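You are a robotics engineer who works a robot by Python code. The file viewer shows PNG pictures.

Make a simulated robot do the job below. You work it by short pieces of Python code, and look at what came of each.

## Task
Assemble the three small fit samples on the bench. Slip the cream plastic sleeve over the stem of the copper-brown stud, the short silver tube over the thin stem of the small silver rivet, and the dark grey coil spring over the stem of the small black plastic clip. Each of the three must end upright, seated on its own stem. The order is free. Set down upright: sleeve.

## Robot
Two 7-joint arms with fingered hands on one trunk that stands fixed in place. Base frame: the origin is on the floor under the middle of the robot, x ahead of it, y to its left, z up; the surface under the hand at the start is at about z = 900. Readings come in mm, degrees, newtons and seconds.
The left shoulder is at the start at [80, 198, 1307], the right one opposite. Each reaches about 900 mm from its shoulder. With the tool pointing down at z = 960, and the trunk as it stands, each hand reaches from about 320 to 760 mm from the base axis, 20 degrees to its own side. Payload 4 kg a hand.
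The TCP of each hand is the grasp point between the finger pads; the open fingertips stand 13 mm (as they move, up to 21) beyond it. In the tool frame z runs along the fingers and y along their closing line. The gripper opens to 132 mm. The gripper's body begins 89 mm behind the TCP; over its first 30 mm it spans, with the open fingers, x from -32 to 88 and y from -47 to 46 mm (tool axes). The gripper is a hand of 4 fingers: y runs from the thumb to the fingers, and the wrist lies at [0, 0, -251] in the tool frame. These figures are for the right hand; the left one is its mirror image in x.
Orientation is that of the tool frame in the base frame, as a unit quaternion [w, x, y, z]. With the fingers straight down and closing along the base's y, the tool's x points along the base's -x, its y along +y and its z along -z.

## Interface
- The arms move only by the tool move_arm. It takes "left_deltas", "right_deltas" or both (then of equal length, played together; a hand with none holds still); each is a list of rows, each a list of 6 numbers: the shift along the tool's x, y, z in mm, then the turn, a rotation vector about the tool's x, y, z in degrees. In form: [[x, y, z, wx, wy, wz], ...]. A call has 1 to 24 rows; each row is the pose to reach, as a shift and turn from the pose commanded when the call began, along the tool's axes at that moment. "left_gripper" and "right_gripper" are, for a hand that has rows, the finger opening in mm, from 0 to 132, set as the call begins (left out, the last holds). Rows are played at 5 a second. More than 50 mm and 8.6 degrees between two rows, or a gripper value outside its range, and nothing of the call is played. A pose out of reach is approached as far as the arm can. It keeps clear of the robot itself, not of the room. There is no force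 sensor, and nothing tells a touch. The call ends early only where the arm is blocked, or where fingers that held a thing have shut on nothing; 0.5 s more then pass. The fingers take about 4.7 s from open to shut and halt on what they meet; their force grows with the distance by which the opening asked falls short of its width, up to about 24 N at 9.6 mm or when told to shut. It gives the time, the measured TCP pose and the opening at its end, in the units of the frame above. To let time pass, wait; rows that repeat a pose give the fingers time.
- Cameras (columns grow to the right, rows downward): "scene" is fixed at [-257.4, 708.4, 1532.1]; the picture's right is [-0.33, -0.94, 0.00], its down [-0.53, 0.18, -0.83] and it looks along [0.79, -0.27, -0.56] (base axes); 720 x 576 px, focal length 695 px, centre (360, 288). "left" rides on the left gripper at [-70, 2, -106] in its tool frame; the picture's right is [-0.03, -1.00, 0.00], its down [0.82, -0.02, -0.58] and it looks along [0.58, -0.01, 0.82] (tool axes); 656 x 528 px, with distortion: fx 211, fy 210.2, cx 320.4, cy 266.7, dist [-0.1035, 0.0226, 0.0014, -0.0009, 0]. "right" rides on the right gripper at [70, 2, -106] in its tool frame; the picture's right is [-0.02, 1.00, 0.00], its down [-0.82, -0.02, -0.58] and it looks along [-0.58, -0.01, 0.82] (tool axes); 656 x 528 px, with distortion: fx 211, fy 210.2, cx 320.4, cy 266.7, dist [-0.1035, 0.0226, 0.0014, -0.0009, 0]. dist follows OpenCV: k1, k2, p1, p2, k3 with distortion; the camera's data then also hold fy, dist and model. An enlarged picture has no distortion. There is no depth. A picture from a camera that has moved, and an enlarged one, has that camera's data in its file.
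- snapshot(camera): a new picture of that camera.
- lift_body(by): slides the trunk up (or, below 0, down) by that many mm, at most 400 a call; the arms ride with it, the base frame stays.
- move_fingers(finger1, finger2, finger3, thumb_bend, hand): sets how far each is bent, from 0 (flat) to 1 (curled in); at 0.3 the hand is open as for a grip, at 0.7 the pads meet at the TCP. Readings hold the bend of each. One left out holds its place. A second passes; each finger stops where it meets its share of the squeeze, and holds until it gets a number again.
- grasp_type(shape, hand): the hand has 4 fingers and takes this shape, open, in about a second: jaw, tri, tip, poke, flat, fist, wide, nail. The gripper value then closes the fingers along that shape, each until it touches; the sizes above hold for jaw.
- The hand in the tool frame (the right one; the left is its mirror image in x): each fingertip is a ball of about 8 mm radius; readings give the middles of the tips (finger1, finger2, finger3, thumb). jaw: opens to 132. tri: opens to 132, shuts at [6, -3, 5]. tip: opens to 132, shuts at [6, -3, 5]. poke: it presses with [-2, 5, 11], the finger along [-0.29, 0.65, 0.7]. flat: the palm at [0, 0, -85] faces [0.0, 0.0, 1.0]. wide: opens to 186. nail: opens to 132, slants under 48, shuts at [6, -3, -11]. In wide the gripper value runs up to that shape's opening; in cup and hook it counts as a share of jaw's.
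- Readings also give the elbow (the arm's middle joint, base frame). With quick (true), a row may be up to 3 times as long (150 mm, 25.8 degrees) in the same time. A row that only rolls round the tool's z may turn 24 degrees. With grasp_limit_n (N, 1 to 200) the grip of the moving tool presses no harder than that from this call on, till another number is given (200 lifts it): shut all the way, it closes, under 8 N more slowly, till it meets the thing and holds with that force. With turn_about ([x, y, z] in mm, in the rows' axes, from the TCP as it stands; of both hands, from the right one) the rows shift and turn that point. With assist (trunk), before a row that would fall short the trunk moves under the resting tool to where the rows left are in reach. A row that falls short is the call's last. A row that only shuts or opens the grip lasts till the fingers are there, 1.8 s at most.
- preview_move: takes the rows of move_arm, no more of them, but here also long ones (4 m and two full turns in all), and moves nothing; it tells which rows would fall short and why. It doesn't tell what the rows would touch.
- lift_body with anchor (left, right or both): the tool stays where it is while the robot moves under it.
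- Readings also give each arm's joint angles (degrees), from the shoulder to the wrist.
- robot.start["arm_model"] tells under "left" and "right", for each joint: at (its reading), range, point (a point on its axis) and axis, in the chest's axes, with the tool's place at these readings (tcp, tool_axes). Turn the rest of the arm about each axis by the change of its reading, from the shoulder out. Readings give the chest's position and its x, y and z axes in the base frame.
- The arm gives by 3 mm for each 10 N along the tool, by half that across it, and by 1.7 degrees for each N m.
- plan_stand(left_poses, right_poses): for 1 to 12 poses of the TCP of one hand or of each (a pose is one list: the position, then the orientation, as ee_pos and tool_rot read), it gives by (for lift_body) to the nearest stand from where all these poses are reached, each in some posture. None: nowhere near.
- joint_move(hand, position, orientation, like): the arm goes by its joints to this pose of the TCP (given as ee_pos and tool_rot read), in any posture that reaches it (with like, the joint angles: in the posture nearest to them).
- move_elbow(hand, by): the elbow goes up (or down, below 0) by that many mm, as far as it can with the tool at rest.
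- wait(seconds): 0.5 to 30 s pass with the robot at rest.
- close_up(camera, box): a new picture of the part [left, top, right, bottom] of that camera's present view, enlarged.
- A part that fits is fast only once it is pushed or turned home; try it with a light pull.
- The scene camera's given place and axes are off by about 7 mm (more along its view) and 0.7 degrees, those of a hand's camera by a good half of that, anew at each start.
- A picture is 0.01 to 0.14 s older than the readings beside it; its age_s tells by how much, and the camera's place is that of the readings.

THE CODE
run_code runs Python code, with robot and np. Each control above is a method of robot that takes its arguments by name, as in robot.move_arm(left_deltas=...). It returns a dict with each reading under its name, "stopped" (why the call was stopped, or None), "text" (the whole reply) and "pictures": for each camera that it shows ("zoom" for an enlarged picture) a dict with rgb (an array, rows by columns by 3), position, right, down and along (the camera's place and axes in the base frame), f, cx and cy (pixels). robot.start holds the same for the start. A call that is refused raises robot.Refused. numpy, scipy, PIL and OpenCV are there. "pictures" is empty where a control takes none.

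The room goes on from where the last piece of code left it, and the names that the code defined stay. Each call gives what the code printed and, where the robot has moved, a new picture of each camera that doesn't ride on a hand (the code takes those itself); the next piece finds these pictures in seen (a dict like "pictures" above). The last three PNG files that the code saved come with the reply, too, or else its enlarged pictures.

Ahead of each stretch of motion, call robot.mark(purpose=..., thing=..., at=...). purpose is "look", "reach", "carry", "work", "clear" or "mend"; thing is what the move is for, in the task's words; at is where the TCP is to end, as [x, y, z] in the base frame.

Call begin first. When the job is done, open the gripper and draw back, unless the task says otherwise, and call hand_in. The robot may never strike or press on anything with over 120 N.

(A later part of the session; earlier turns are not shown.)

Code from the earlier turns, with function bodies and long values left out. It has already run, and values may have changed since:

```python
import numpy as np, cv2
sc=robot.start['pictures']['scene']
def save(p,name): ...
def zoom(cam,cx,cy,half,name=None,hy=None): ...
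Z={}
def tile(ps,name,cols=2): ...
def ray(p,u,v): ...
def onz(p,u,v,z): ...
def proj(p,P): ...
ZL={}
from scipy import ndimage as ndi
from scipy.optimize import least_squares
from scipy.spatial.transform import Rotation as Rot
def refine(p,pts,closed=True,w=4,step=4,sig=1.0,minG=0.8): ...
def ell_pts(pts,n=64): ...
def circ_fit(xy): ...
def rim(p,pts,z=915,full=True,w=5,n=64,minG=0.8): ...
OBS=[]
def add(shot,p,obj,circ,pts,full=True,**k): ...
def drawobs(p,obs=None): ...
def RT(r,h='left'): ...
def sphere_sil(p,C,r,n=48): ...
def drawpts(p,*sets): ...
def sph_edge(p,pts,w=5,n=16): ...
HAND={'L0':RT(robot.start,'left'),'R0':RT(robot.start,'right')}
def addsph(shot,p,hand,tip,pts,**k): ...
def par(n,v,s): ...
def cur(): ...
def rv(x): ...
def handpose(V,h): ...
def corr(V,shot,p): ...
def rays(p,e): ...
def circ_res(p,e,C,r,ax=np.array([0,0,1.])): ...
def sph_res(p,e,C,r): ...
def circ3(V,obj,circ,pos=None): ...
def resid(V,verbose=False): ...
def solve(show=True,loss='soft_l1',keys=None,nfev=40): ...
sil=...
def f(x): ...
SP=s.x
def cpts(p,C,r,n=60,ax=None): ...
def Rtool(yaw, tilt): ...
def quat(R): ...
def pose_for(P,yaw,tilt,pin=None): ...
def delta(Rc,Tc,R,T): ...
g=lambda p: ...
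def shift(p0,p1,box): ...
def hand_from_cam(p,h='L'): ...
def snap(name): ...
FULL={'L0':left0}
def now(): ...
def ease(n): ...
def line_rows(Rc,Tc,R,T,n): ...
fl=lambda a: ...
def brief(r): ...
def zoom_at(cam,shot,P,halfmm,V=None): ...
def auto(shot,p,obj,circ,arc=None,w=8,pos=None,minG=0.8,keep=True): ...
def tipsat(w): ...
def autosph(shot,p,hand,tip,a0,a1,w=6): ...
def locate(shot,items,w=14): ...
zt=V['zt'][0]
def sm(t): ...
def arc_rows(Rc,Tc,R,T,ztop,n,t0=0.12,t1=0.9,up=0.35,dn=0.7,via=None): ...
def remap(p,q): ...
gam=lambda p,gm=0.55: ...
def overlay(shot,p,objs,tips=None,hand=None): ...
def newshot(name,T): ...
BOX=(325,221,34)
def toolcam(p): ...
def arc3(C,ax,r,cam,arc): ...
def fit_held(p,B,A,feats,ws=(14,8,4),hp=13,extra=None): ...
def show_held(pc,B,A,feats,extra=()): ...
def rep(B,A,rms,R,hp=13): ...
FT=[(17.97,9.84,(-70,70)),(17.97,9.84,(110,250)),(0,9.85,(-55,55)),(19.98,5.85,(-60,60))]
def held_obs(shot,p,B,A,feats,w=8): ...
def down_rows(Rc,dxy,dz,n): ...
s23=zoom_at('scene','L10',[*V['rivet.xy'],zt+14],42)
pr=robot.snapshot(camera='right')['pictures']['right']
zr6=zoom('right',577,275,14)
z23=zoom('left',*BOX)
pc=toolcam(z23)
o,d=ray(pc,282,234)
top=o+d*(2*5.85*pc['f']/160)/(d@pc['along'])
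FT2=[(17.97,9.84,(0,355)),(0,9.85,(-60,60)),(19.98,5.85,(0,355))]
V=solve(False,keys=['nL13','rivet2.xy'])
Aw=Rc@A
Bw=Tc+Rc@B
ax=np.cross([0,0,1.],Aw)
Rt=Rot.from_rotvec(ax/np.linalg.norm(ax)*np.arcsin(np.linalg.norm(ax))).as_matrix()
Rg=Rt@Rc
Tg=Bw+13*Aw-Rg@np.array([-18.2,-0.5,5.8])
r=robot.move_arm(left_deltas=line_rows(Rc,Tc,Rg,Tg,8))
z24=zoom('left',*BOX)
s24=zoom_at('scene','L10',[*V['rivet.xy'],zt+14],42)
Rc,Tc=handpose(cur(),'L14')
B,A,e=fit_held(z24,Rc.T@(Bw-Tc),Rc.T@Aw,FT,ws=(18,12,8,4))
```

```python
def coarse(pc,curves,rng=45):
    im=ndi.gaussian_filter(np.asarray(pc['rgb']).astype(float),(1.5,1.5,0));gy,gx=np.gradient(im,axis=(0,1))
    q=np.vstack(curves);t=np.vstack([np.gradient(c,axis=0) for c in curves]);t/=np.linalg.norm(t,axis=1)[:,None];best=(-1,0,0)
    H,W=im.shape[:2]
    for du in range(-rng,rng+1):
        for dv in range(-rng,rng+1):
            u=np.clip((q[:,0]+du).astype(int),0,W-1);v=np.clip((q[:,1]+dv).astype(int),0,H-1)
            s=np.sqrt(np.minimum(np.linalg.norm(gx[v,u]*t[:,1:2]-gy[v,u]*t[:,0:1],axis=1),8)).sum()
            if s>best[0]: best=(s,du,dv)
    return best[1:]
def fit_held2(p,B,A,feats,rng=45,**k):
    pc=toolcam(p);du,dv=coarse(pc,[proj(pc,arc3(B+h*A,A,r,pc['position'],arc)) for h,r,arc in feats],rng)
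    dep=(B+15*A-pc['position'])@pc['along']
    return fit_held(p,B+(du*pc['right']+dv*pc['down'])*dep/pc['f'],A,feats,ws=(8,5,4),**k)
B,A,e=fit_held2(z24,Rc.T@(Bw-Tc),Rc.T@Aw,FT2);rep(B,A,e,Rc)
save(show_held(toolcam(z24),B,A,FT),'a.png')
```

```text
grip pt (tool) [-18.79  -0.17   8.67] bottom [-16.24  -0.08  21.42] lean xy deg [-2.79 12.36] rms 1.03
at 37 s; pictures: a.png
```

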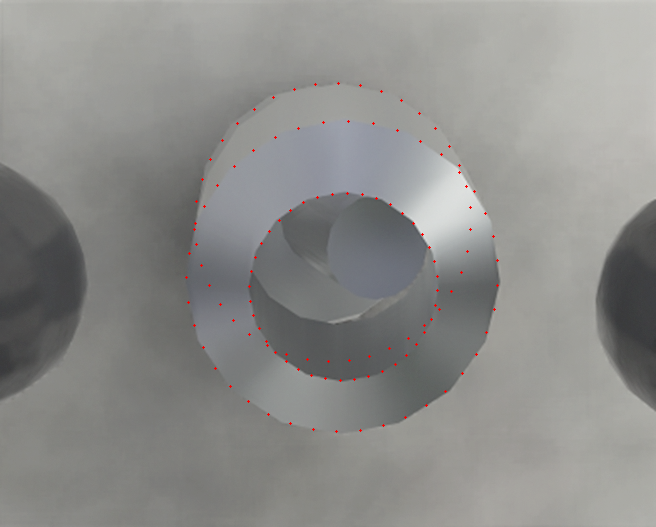

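```python
z25=zoom('left',*BOX)
B,A,e=fit_held2(z25,B,A,FT2);rep(B,A,e,Rc)
for row in([0,0,0,0,0,0],[0,0,0,-2,0,0],[-0.6,0,2.9,0,0,0]):
    print(robot.preview_move(left_deltas=[row])['text'])
print((Tg+tipsat(33.3)@Rg.T).round(1))
Ta=Bw-Rc@B;print((Ta+tipsat(33.3)@Rc.T).round(1))
```

```text
grip pt (tool) [-18.79  -0.17   8.67] bottom [-16.24  -0.08  21.42] lean xy deg [-2.78 12.35] rms 1.02
every row is in reach
left fingertips at the last pose, as now bent (base frame): [[756.0, 335.0, 918.0], [719.0, 316.0, 920.0], [719.0, 307.0, 923.0], [756.0, 288.0, 930.0]]
every row is in reach
left fingertips at the last pose, as now bent (base frame): [[756.0, 335.0, 919.0], [719.0, 316.0, 921.0], [719.0, 307.0, 922.0], [756.0, 288.0, 929.0]]
every row is in reach
left fingertips at the last pose, as now bent (base frame): [[757.0, 334.0, 915.0], [721.0, 316.0, 918.0], [721.0, 306.0, 920.0], [757.0, 287.0, 927.0]]
[[757.  334.4 917.1]
 [722.1 332.4 908.6]
 [721.9 284.6 920.3]
 [756.8 286.5 928.9]]
[[755.7 334.5 920.2]
 [720.8 332.7 911.6]
 [720.5 284.7 922.6]
 [755.4 286.4 931.2]]
at 37 s; pictures: scene, 212_zoom.png
```

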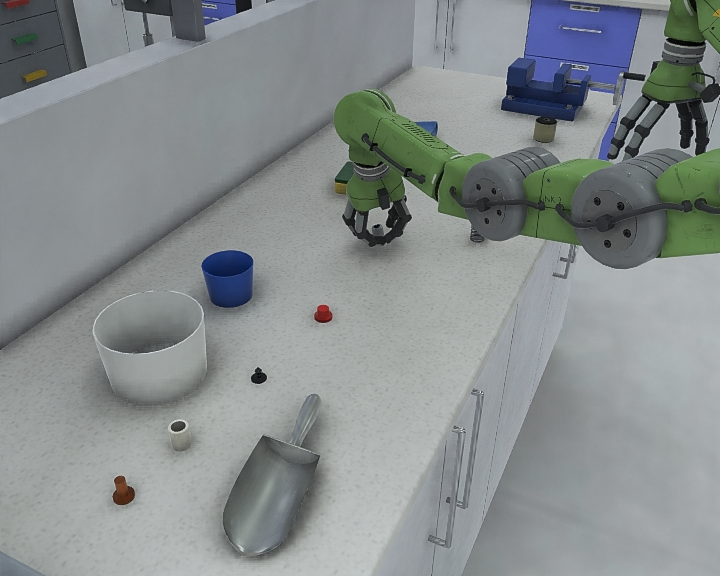

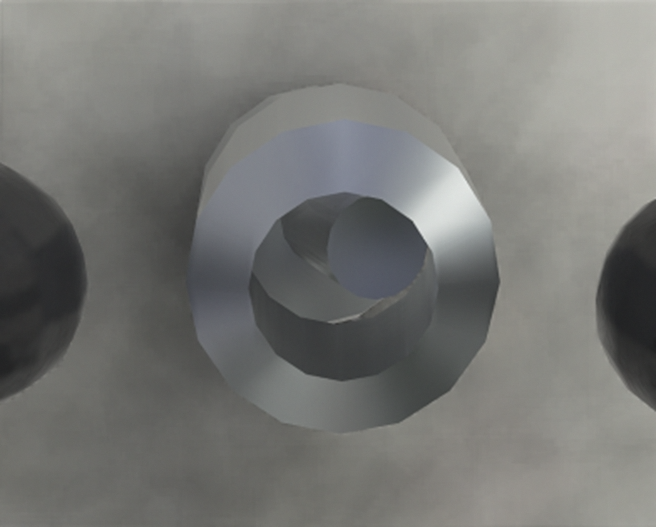

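```python
r=robot.move_arm(left_deltas=[[-0.4,0,1.3,-0.5,0,0],[-0.8,0,2.6,-1,0,0]]);brief(r)
z26=zoom('left',*BOX);Rc,_=now()
B,A,e=fit_held2(z26,B-[-0.8,0,2.6],A,FT2);rep(B,A,e,Rc)
ax_at=lambda B,A,z:B+A*(z-B[2])/A[2]
print('axis at pad height',ax_at(B,A,5.9).round(2))
save(show_held(toolcam(z26),B,A,FT),'a.png')
```

```text
time: 37.6
left_ee_pos: [738.3, 310.5, 924.1]
left_tool_rot: [0.123, -0.012, 0.987, -0.107]
left_gripper_width: 34.2
left_shape: fingers
left_bend: [0.6, 0.73, 0.73, 0.6]
left_fingertips: [[-17.6, 24.1, 5.3], [18.2, 5.5, -1.6], [18.3, -4.4, -0.4], [-18.1, -25.0, 4.8]]
left_joint angles: [15.6, 59.1, 1.6, 35.7, 163.1, 103.3, -136.3]
left_elbow: [376.2, 281.7, 1166.5]
left joints allow a turn about the tool's z of: [30.0, -300.0]
trunk travel left (down, up): [-713.0, 127.0]
chest position: [4.8, 1.2, 1303.9] 
stopped: None
grip pt (tool) [-18.04   0.52   6.46] bottom [-15.47   0.47  19.2 ] lean xy deg [-2.77 12.6 ] rms 1.12
axis at pad height [-18.15   0.52   5.9 ]
at 38 s; pictures: scene, a.png
```

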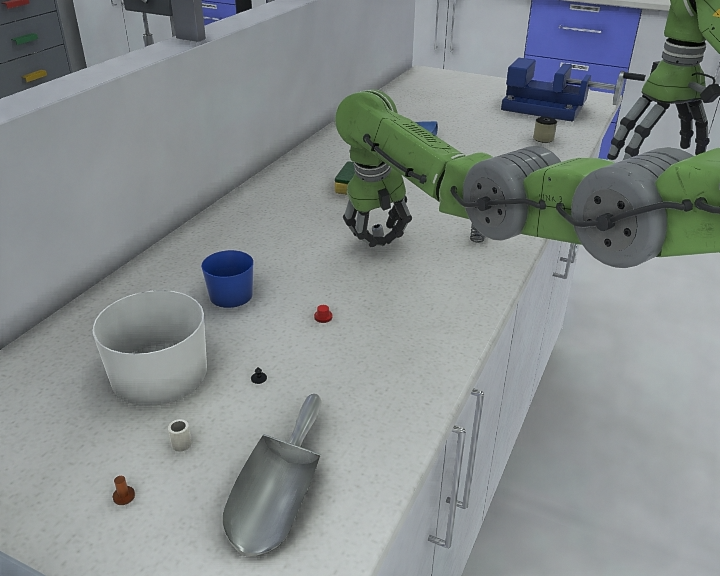

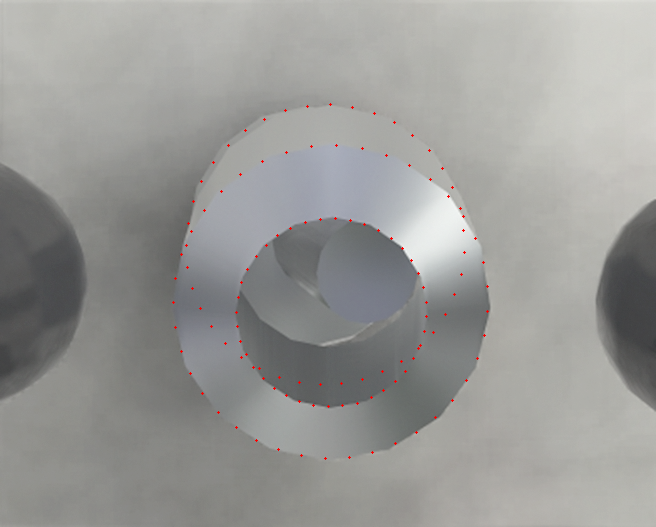

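```python
def turn_rows(Rc,Tc,piv,w,shift,n):
    rows=[]
    for s in ease(n):
        Q=Rot.from_rotvec(w*s).as_matrix();rows.append(delta(Rc,Tc,Q@Rc,piv+Q@(Tc-piv)+np.array(shift)*min(1,2*s)))
    return rows
Tc=Bw-Rc@B;Aw2=Rc@A
ax=np.cross(Aw2,[0,0,1.]);w=ax/np.linalg.norm(ax)*np.arcsin(np.linalg.norm(ax))
rows=turn_rows(Rc,Tc,Bw-[0,0,1.5],w*1.03,[-0.5,0,2.0],8)
r=robot.move_fingers(finger1=0.654,thumb_bend=0.657,hand='left')
r=robot.move_arm(left_deltas=rows,grasp_limit_n=3.5)
z27=zoom('left',*BOX);s27=zoom_at('scene','L10',[*V['rivet.xy'],zt+14],42);zr7=zoom('right',577,275,14);brief(r)
Rc,Tc=now()
B,A,e=fit_held2(z27,B,A,FT);rep(B,A,e,Rc)
save(show_held(toolcam(z27),B,A,FT),'a.png');save(show_held(corr(V,'S',s27),np.array([*V['rivet2.xy'],zt+8.56]),np.array([0,0,1.]),FT),'b.png');save(zr7,'c.png')
```

```text
time: 40.6
left_ee_pos: [739.4, 307.8, 925.9]
left_tool_rot: [0.097, 0.001, 0.995, 0.01]
left_gripper_width: 19.0
left_shape: fingers
left_bend: [0.65, 0.72, 0.72, 0.64]
left_fingertips: [[-18.4, 17.0, 6.6], [17.1, 6.2, -1.3], [18.1, -5.7, -0.8], [-17.7, -16.8, 5.4]]
left_joint angles: [9.8, 58.1, 3.8, 36.2, 147.7, 104.9, -132.9]
left_elbow: [383.2, 249.5, 1168.3]
left joints allow a turn about the tool's z of: [40.0, -300.0]
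trunk travel left (down, up): [-713.0, 127.0]
chest position: [4.8, 1.0, 1303.9] 
stopped: None
grip pt (tool) [-18.08  -0.34   7.87] bottom [-15.39  -0.67  20.58] lean xy deg [0.7  0.54] rms 0.92
at 41 s; pictures: scene, a.png, b.png, c.png
```

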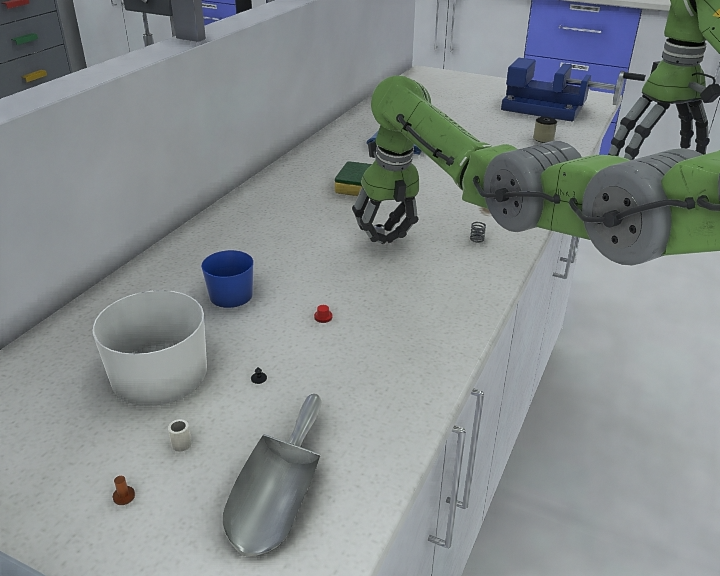

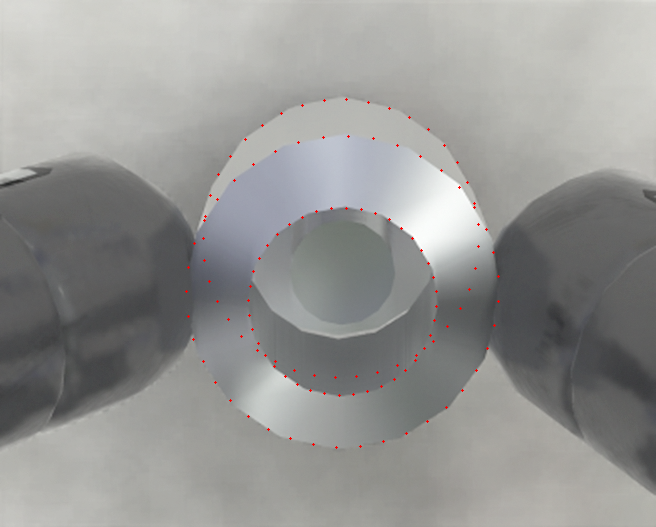

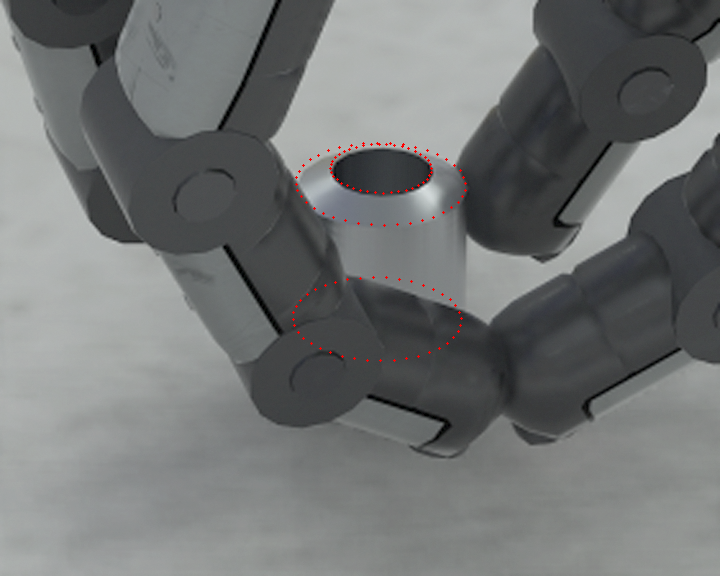

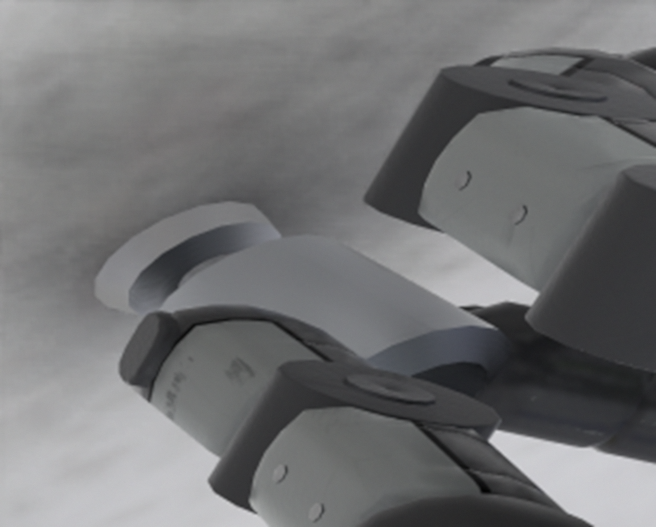

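```python
pS=corr(V,'S',Z['spring']);pL=corr(V,'L0',ZL['spring']);sil=[(pS,sil[0][1]),(pL,sil[1][1])]
def fsil(x):
    out=[]
    for p,e in sil:
        D=rays(p,np.array(e,float))[:,:2];D/=np.linalg.norm(D,axis=1)[:,None];v=x[:2]-p['position'][:2]
        out+=list(np.abs(D[:,0]*v[1]-D[:,1]*v[0])-x[2])
    return np.array(out)
SP=least_squares(fsil,SP).x;print(SP)
zb=zoom('scene',225,385,150);pb=corr(V,'S',zb)
save(zb,'a.png')
scc=corr(V,'S',sc)
def two_circles(top,bot):
    cb,rb=circ_fit(np.array([onz(scc,u,v,zt)[:2] for u,v in bot]))
    best=min((np.linalg.norm(circ_fit(np.array([onz(scc,u,v,zt+h)[:2] for u,v in top]))[0]-cb),h) for h in range(5,150))
    return cb.round(),round(rb),best,round(circ_fit(np.array([onz(scc,u,v,zt+best[1])[:2] for u,v in top]))[1])
print('bowl',two_circles([(93,330),(140,354),(204,313),(160,291),(110,306),(190,338)],[(111,389),(125,401),(150,405),(185,396),(206,374)]))
print('cup',two_circles([(201,265),(226,279),(254,262),(230,250)],[(210,298),(228,307),(245,303),(252,294)]))
for h in(0,20,40): print('scoop',h,[onz(scc,u,v,zt+h)[:2].round() for u,v in[(314,395),(263,435),(320,455),(223,515)]],'cap',onz(scc,323,313,zt+8)[:2].round())
Rs,Ts=pose_for([*SP[:2],zt+20],0,3,np.array([0,0,5.]))
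Rc,Tc=now();Tc=np.array([*V['rivet2.xy'],zt+8.5])-Rc@B
rows,P=arc_rows(Rc,Tc,Rs,Ts,Tc[2]+36,17,t0=0.17,t1=0.8,up=0.3,dn=0.7);print(P.round());print(robot.preview_move(left_deltas=rows)['text'])
```

```text
[701.55168817 137.49050954  13.07442532]
bowl (array([512., 719.]), 65, (np.float64(1.1198872326597908), 87), 69)
cup (array([666., 592.]), 33, (np.float64(0.19457811191732913), 58), 41)
scoop 0 [array([401., 531.]), array([352., 610.]), array([298., 553.]), array([249., 677.])] cap [562. 470.]
scoop 20 [array([379., 537.]), array([332., 613.]), array([280., 558.]), array([233., 678.])] cap [562. 470.]
scoop 40 [array([358., 542.]), array([313., 616.]), array([262., 563.]), array([217., 679.])] cap [562. 470.]
[[739. 307. 931.]
 [739. 307. 939.]
 [739. 307. 950.]
 [738. 302. 959.]
 [735. 290. 963.]
 [731. 272. 963.]
 [727. 251. 963.]
 [721. 228. 963.]
 [716. 204. 963.]
 [711. 182. 963.]
 [707. 163. 963.]
 [704. 148. 963.]
 [702. 139. 959.]
 [701. 137. 949.]
 [701. 137. 939.]
 [701. 137. 930.]
 [701. 137. 926.]]
every row is in reach
left fingertips at the last pose, as now bent (base frame): [[720.0, 156.0, 920.0], [683.0, 144.0, 925.0], [683.0, 132.0, 925.0], [720.0, 122.0, 920.0]]
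at 41 s; pictures: scene, a.png
```

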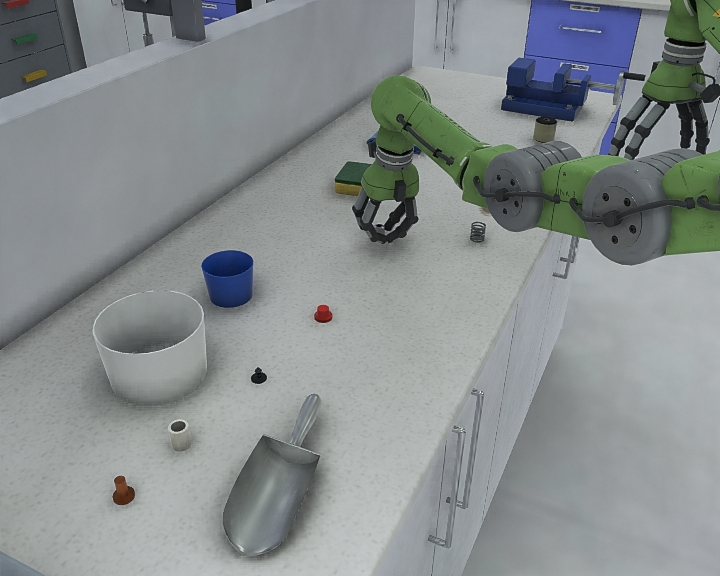

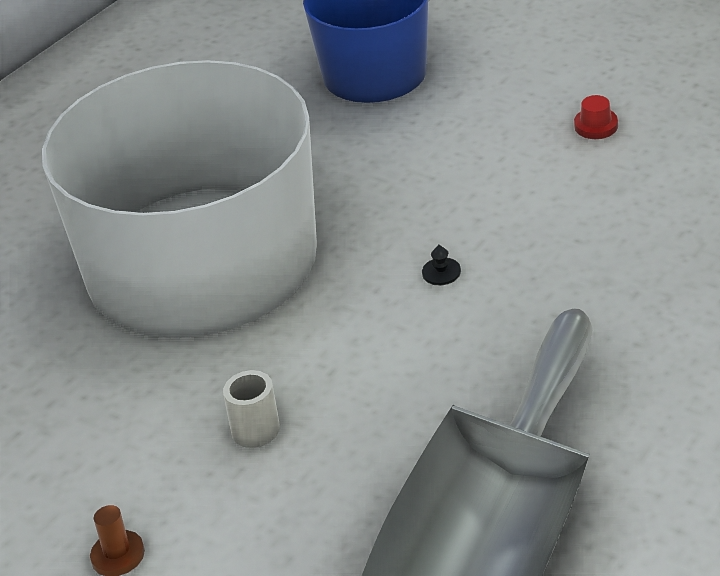

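```python
T=Tc+[0,0,30]
robot.mark(purpose='clear',thing='short silver tube',at=fl(T))
r=robot.move_arm(left_deltas=[[0]*6]+line_rows(Rc,Tc,Rc,T,5),left_gripper=34,grasp_limit_n=200);brief(r)
newshot('L15',T);Rc,Tc=handpose(cur(),'L15')
z28=zoom('left',325,205,34);s28=zoom_at('scene','L10',[*V['rivet.xy'],zt+14],42);zr8=zoom('right',577,275,14)
B,A,e=fit_held2(z28,B+Rc.T@[0,0,-30],A,FT2,rng=60);rep(B,A,e,Rc)
print((np.array([*V['rivet2.xy'],zt+8.5])-Rc@B-T).round(2))
save(show_held(toolcam(z28),B,A,FT),'a.png');save(s28,'b.png');save(zr8,'c.png')
```

```text
time: 42.5
left_ee_pos: [740.6, 308.6, 956.1]
left_tool_rot: [0.098, 0.001, 0.995, 0.009]
left_gripper_width: 33.2
left_shape: tip
left_bend: [0.6, 0.6, 0.6, 0.6]
left_fingertips: [[-17.9, 25.2, 5.9], [18.6, 25.5, 4.5], [17.9, -24.6, 5.2], [-18.0, -25.5, 5.5]]
left_joint angles: [9.8, 57.9, 7.1, 37.1, 145.1, 110.4, -135.6]
left_elbow: [384.4, 247.8, 1174.4]
left joints allow a turn about the tool's z of: [40.0, -300.0]
trunk travel left (down, up): [-713.0, 127.0]
chest position: [4.7, 1.0, 1303.9] 
stopped: None
grip pt (tool) [-11.21  -1.14  37.2 ] bottom [-8.55 -1.4  49.92] lean xy deg [0.51 0.23] rms 0.66
[0.93 0.29 0.1 ]
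at 43 s; pictures: scene, a.png, b.png, c.png
```

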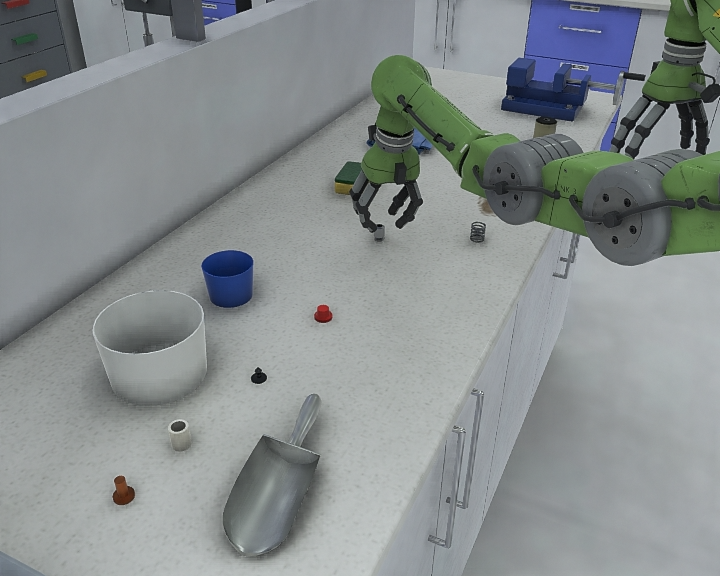

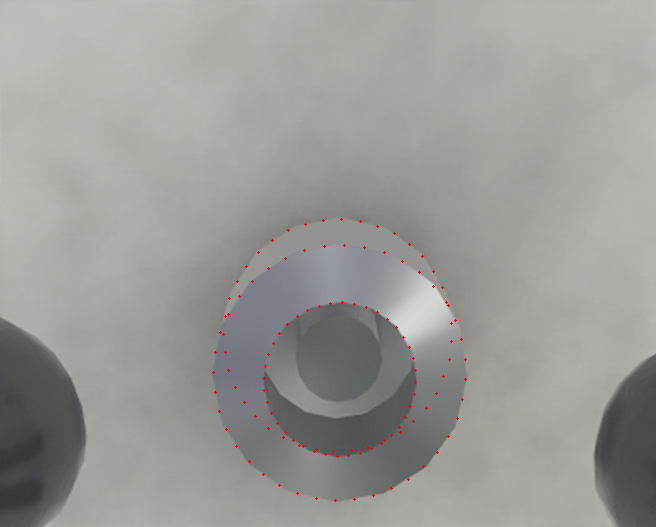

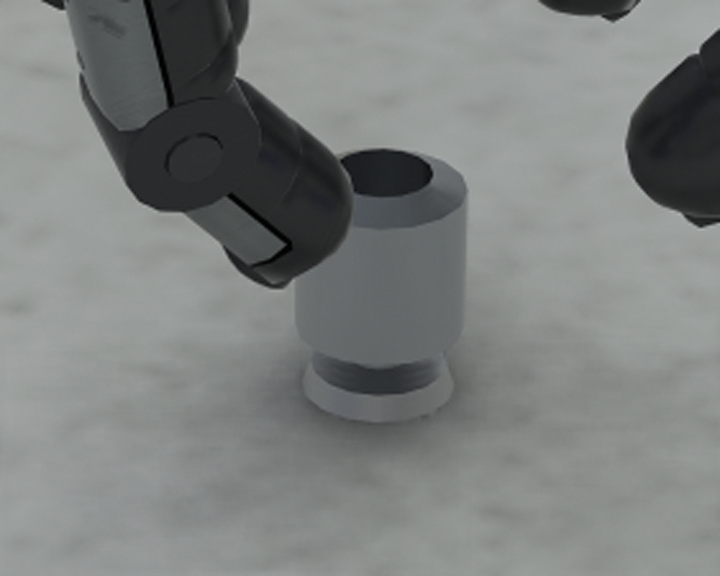

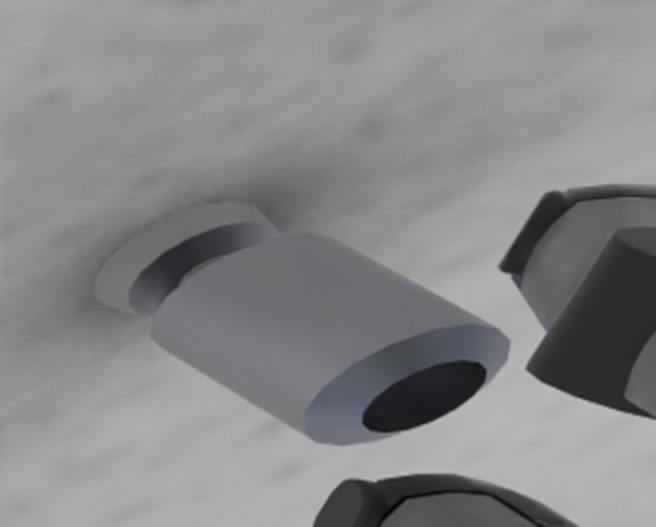

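```python
Tc=np.array([*V['rivet2.xy'],zt+8.5])-Rc@B
rows,P=arc_rows(Rc,Tc,Rs,Ts,Tc[2]+4,14,t0=0.0,t1=0.72,up=0.3,dn=0.6)
robot.mark(purpose='reach',thing='dark grey coil spring',at=fl(Ts))
r=robot.move_arm(left_deltas=rows);brief(r)
newshot('L16',Ts);Rc,Tc=handpose(cur(),'L16')
BOX2=(325,250,42)
z29=zoom('left',*BOX2);s29=zoom_at('scene','L16',[*SP[:2],zt+18],50)
pr=robot.snapshot(camera='right')['pictures']['right'];HAND['R3']=hand_from_cam(pr,'R');FULL['R3']=pr
zr9=zoom_at('right','R3',[*SP[:2],zt+18],45)
FSp=[(1.2,13.07,None),(29,13.07,None),(29,10.5,None)];UP=np.array([0,0,1.])
save(show_held(corr(cur(),'L16',z29),np.r_[SP[:2],zt],UP,FSp),'a.png')
pc=corr(V,'S',s29);save(show_held(pc,np.r_[SP[:2],zt],UP,FSp,[np.vstack([sphere_sil(pc,Tc+Rc@t,8.1,32) for t in tipsat(34)])]),'b.png');save(zr9,'c.png')
```

```text
time: 46.3
left_ee_pos: [701.3, 139.6, 925.0]
left_tool_rot: [0.024, -0.003, 1.0, 0.003]
left_gripper_width: 33.2
left_shape: tip
left_bend: [0.6, 0.6, 0.6, 0.6]
left_fingertips: [[-17.9, 25.2, 5.9], [18.6, 25.5, 4.5], [17.9, -24.6, 5.2], [-18.0, -25.5, 5.5]]
left_joint angles: [-5.7, 53.5, 9.5, 37.4, 138.3, 120.4, -125.2]
left_elbow: [377.7, 168.3, 1159.5]
left joints allow a turn about the tool's z of: [50.0, -290.0]
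trunk travel left (down, up): [-713.0, 127.0]
chest position: [4.9, -0.6, 1303.5] 
stopped: None
at 46 s; pictures: scene, a.png, b.png, c.png
```

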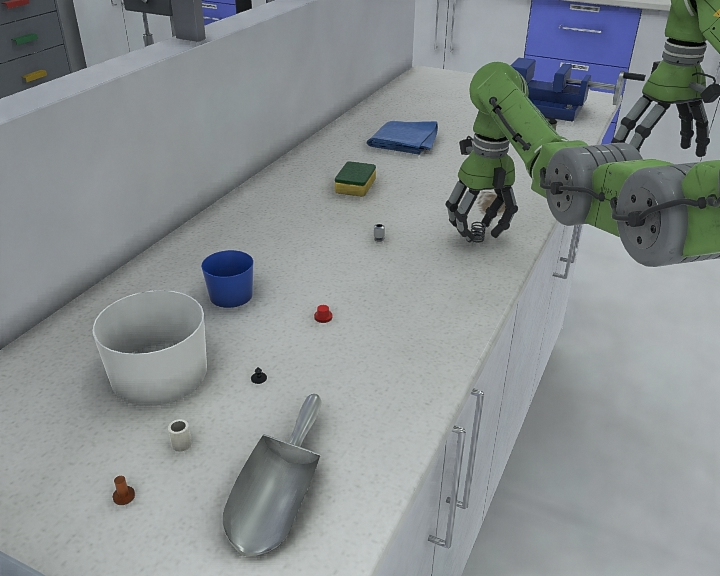

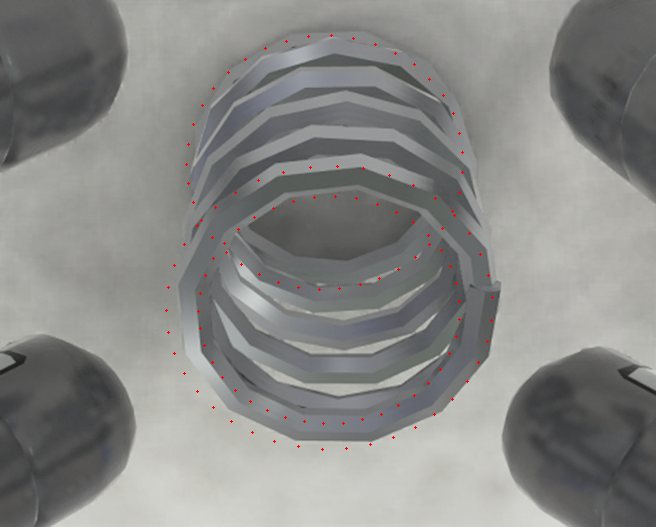

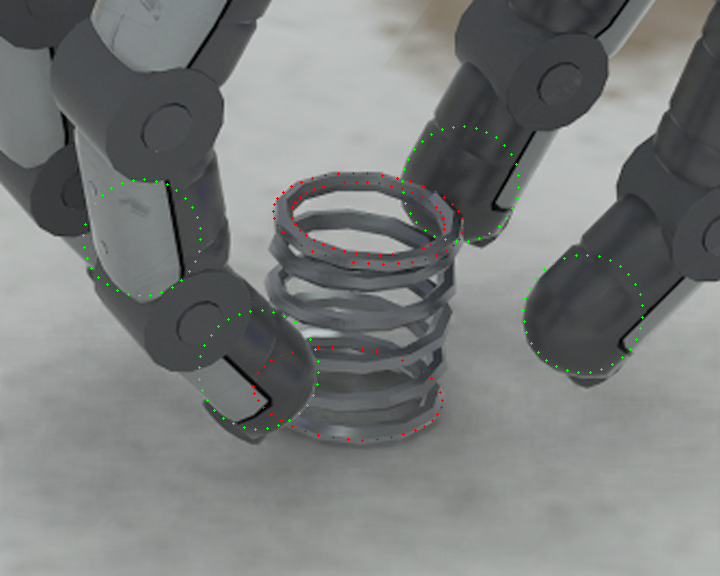

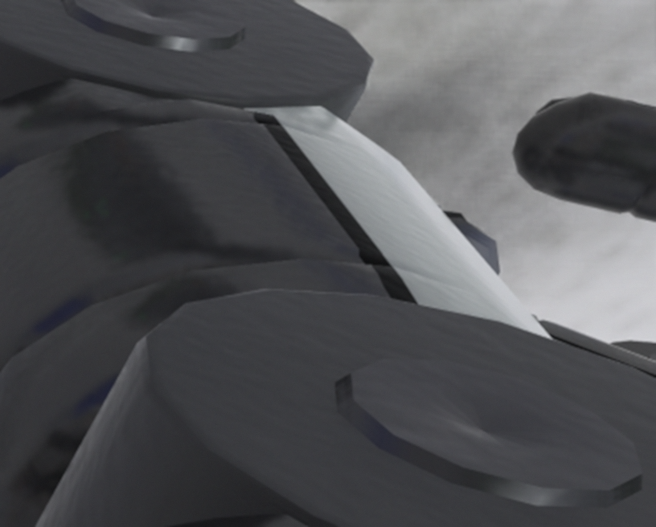

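```python
r=robot.move_arm(left_deltas=[[0]*6],left_gripper=0,grasp_limit_n=8);z30=zoom('left',*BOX2);brief(r)
s30=zoom_at('scene','L16',[*SP[:2],zt+18],50)
save(gam(z30,.7),'a.png');save(show_held(corr(V,'S',s30),np.r_[SP[:2],zt],UP,FSp),'b.png')
```

```text
time: 48.2
left_ee_pos: [701.3, 139.5, 925.0]
left_tool_rot: [0.024, -0.003, 1.0, 0.004]
left_gripper_width: 0.6
left_shape: tip
left_bend: [0.71, 0.71, 0.71, 0.71]
left_fingertips: [[-17.5, 6.8, 4.0], [17.8, 6.3, 4.4], [17.8, -6.8, 3.5], [-19.4, -5.8, 3.9]]
left_joint angles: [-5.7, 53.5, 9.5, 37.4, 138.3, 120.4, -125.2]
left_elbow: [378.1, 168.9, 1158.5]
left joints allow a turn about the tool's z of: [50.0, -290.0]
trunk travel left (down, up): [-713.0, 127.0]
chest position: [5.0, -0.7, 1303.5] 
stopped: None
at 48 s; pictures: scene, a.png, b.png
```

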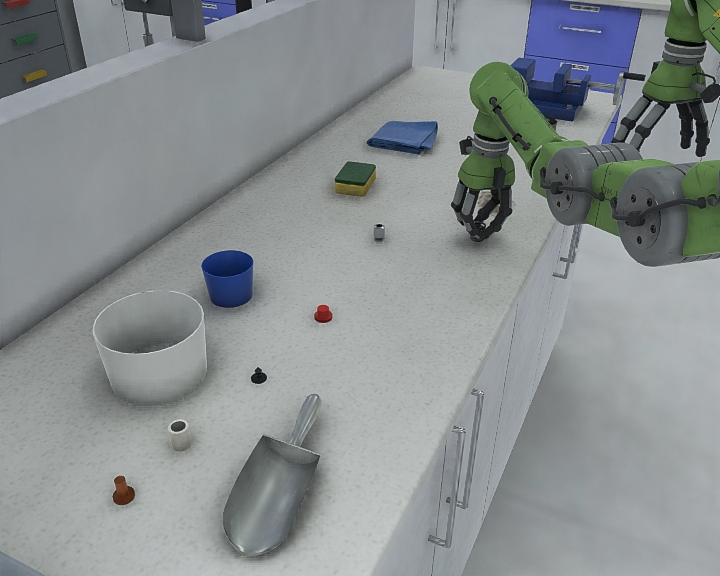

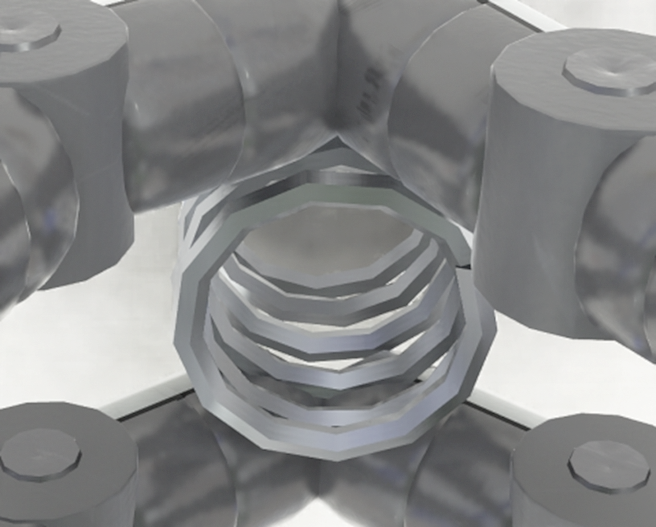

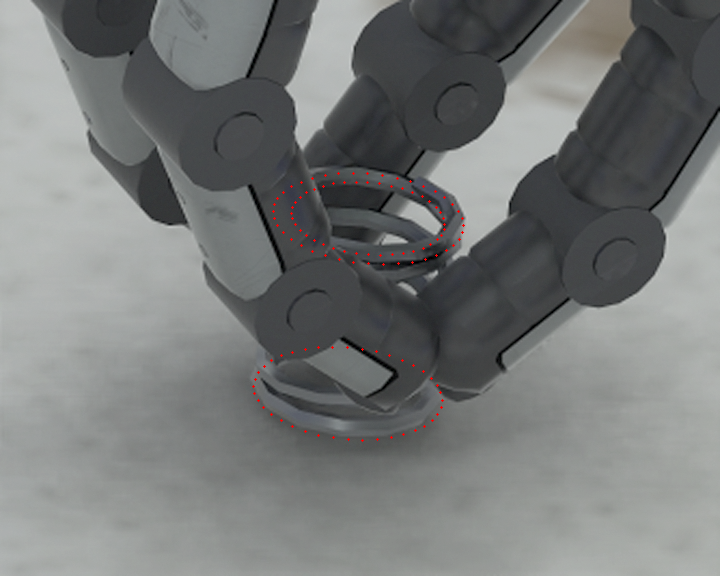

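```python
Rc,Tc=handpose(cur(),'L16');Tc=Tc+[-0.5,0.5,0]
YAWC=30
Rk,Tk=pose_for([*V['clip.xy'],zt+20+26],YAWC,3,np.array([0,0,5.]))
robot.mark(purpose='carry',thing='dark grey coil spring',at=fl(Tk-[0,0,23]))
T=Tc+[-22,30,10]
rows,P=arc_rows(Rc,Tc,Rc,T,T[2],6,t0=0.2,t1=1,up=0.6)
z30=zoom('left',*BOX2)
r=robot.move_arm(left_deltas=rows);z31=zoom('left',*BOX2);brief(r)
print(shift(z30,z31,(170,170,500,460)))
Tc=T.copy()
s31=zoom_at('scene','L16',Tc-[0,0,8],50)
save(gam(z31,.7),'a.png');save(gam(s31,.7),'b.png')
```

```text
time: 49.9
left_ee_pos: [677.6, 168.6, 935.2]
left_tool_rot: [0.025, -0.002, 1.0, 0.003]
left_gripper_width: 0.5
left_shape: tip
left_bend: [0.71, 0.71, 0.71, 0.71]
left_fingertips: [[-17.5, 6.8, 4.0], [17.8, 6.3, 4.4], [17.8, -6.8, 3.5], [-19.4, -5.8, 3.9]]
left_joint angles: [-2.9, 43.7, 17.8, 45.8, 131.7, 131.3, -134.7]
left_elbow: [360.7, 185.0, 1130.9]
left joints allow a turn about the tool's z of: [40.0, -310.0]
trunk travel left (down, up): [-713.0, 127.0]
chest position: [4.6, 0.1, 1301.7] 
stopped: None
(0, 0, 0.7660251259803772)
at 50 s; pictures: scene, a.png, b.png
```

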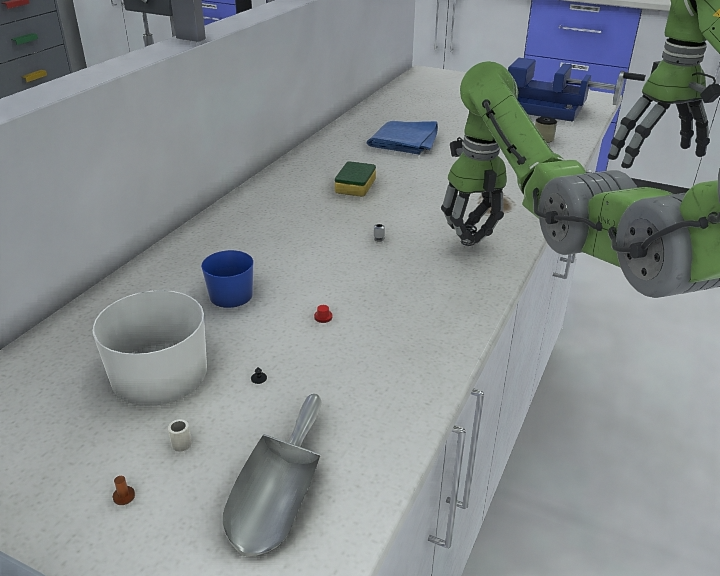

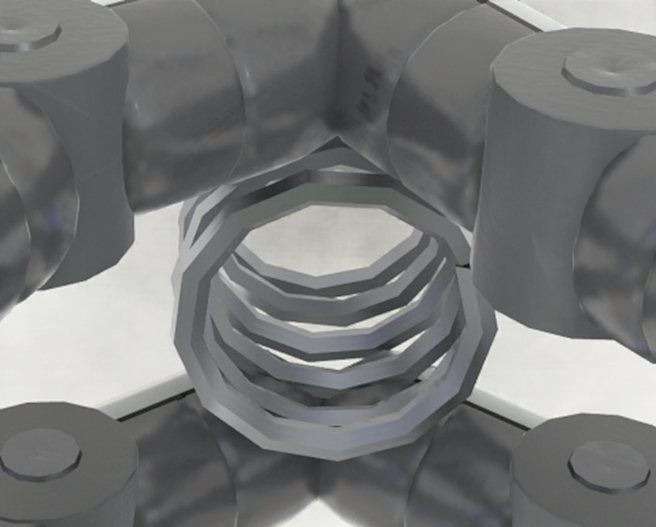

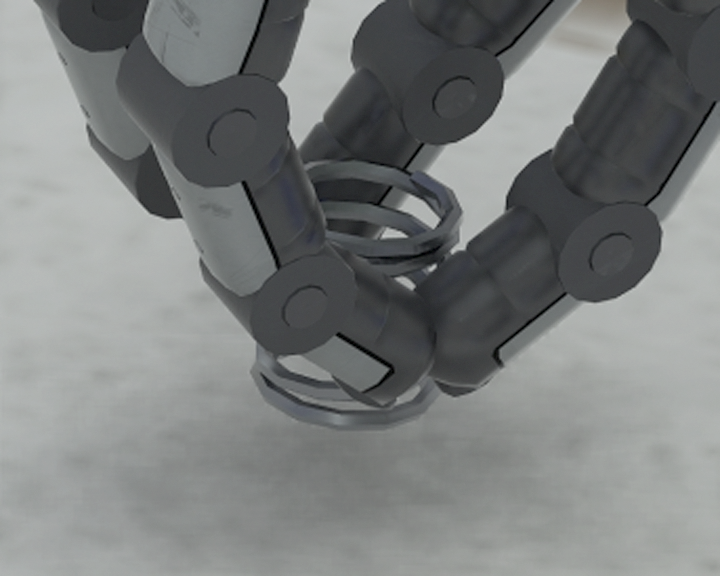

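```python
autosph('S',s29,'L16',tipsat(34)[2],105,215,w=5);autosph('S',s29,'L16',tipsat(34)[1],-10,70,w=4)
V=solve(False,keys=['nL16']);R16,T16=handpose(V,'L16');print((T16-Ts).round(2))
Bs=R16.T@(np.r_[SP[:2],zt+0.7]-T16);As=R16.T@UP;print(Bs,As)
Bs=np.array([0,0,4.])-As*(Bs[2]-4)
Tk=np.r_[V['clip.xy'],zt+26]-Rk@Bs
rows,P=arc_rows(Rc,Tc,Rk,Tk,Tk[2]+9,20,t0=0,t1=0.95,up=0.4,dn=0.8)
pv=robot.preview_move(left_deltas=rows)['text'];print(pv)
if pv.startswith('every'):
    r=robot.move_arm(left_deltas=rows);z32=zoom('left',*BOX2);brief(r)
    print(shift(z31,z32,(170,170,500,460)))
    newshot('L17',Tk);Rc,Tc=handpose(cur(),'L17')
    s32=zoom_at('scene','L17',[*V['clip.xy'],zt+28],48)
    save(gam(overlay('L17',z32,['clip']),.7),'a.png')
    pc=corr(V,'S',s32);save(show_held(pc,Tc+Rc@Bs,Rc@As,FSp,[cpts(pc,*circ3(V,'clip','fbot'))]),'b.png');save(FULL['L17'],'c.png')
```

```text
[-0.26  0.33  0.05]
[ 0.70367504 -0.45818791 24.33511977] [-0.05034368  0.00526012 -0.9987181 ]
every row is in reach
left fingertips at the last pose, as now bent (base frame): [[469.0, 607.0, 946.0], [438.0, 589.0, 945.0], [444.0, 579.0, 945.0], [476.0, 597.0, 946.0]]
time: 55.0
left_ee_pos: [458.3, 593.4, 950.2]
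left_tool_rot: [0.024, -0.257, 0.966, 0.008]
left_gripper_width: 0.5
left_shape: tip
left_bend: [0.71, 0.71, 0.71, 0.71]
left_fingertips: [[-17.5, 6.8, 4.0], [17.8, 6.3, 4.4], [17.8, -6.8, 3.5], [-19.4, -5.8, 3.9]]
left_joint angles: [46.8, 24.6, 40.8, 48.4, 124.0, 143.8, -163.5]
left_elbow: [245.0, 370.2, 1114.9]
left joints allow a turn about the tool's z of: [20.0, -350.0]
trunk travel left (down, up): [-713.0, 127.0]
chest position: [3.2, 1.7, 1301.8] 
stopped: None
(0, 0, 0.9541764259338379)
at 55 s; pictures: scene, a.png, b.png, c.png
```

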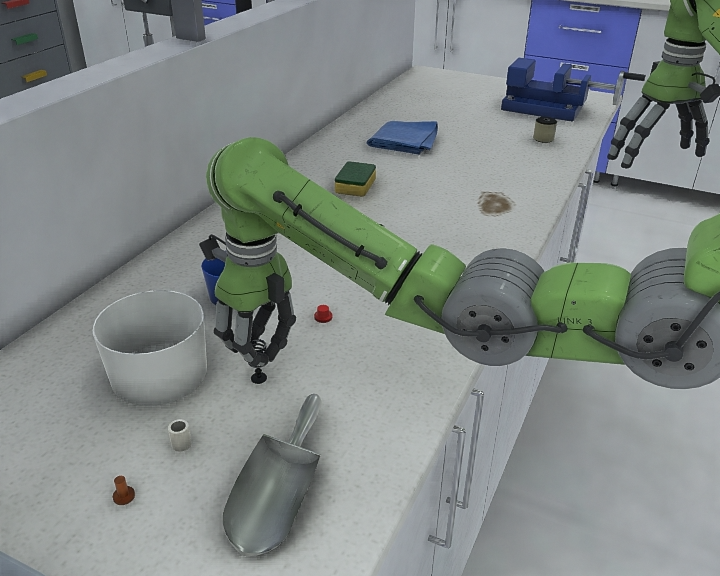

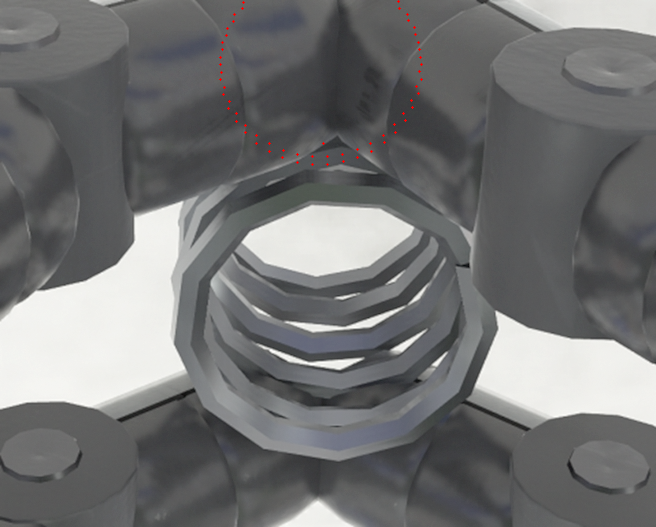

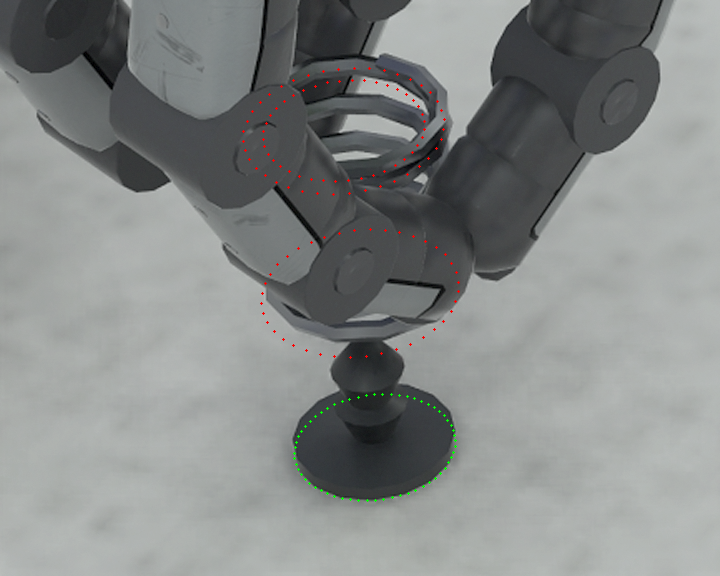

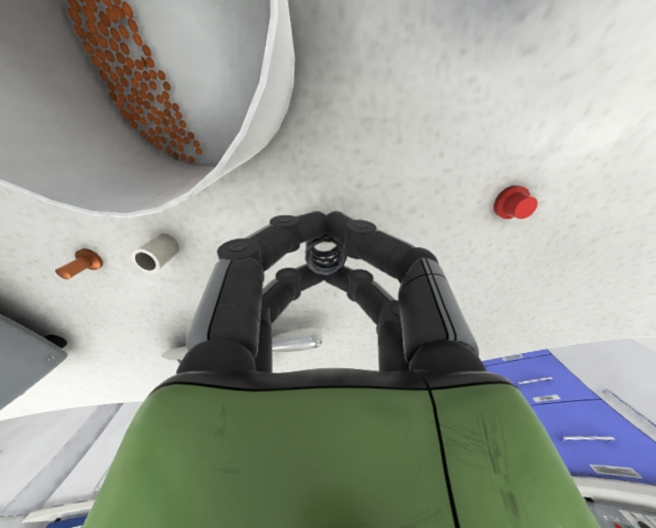

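```python
z17a=zoom_at('left','L17',[*V['sleeve.xy'],zt+15],32);z17b=zoom_at('left','L17',[*V['stud.xy'],zt+14],36);z17c=zoom('left',516,203,30)
tile([overlay('L17',z17a,['sleeve']),overlay('L17',z17b,['stud'])],'a.png');save(z17c,'b.png');save(Z['red'],'c.png')
```

```text
at 55 s; pictures: a.png, b.png, c.png
```

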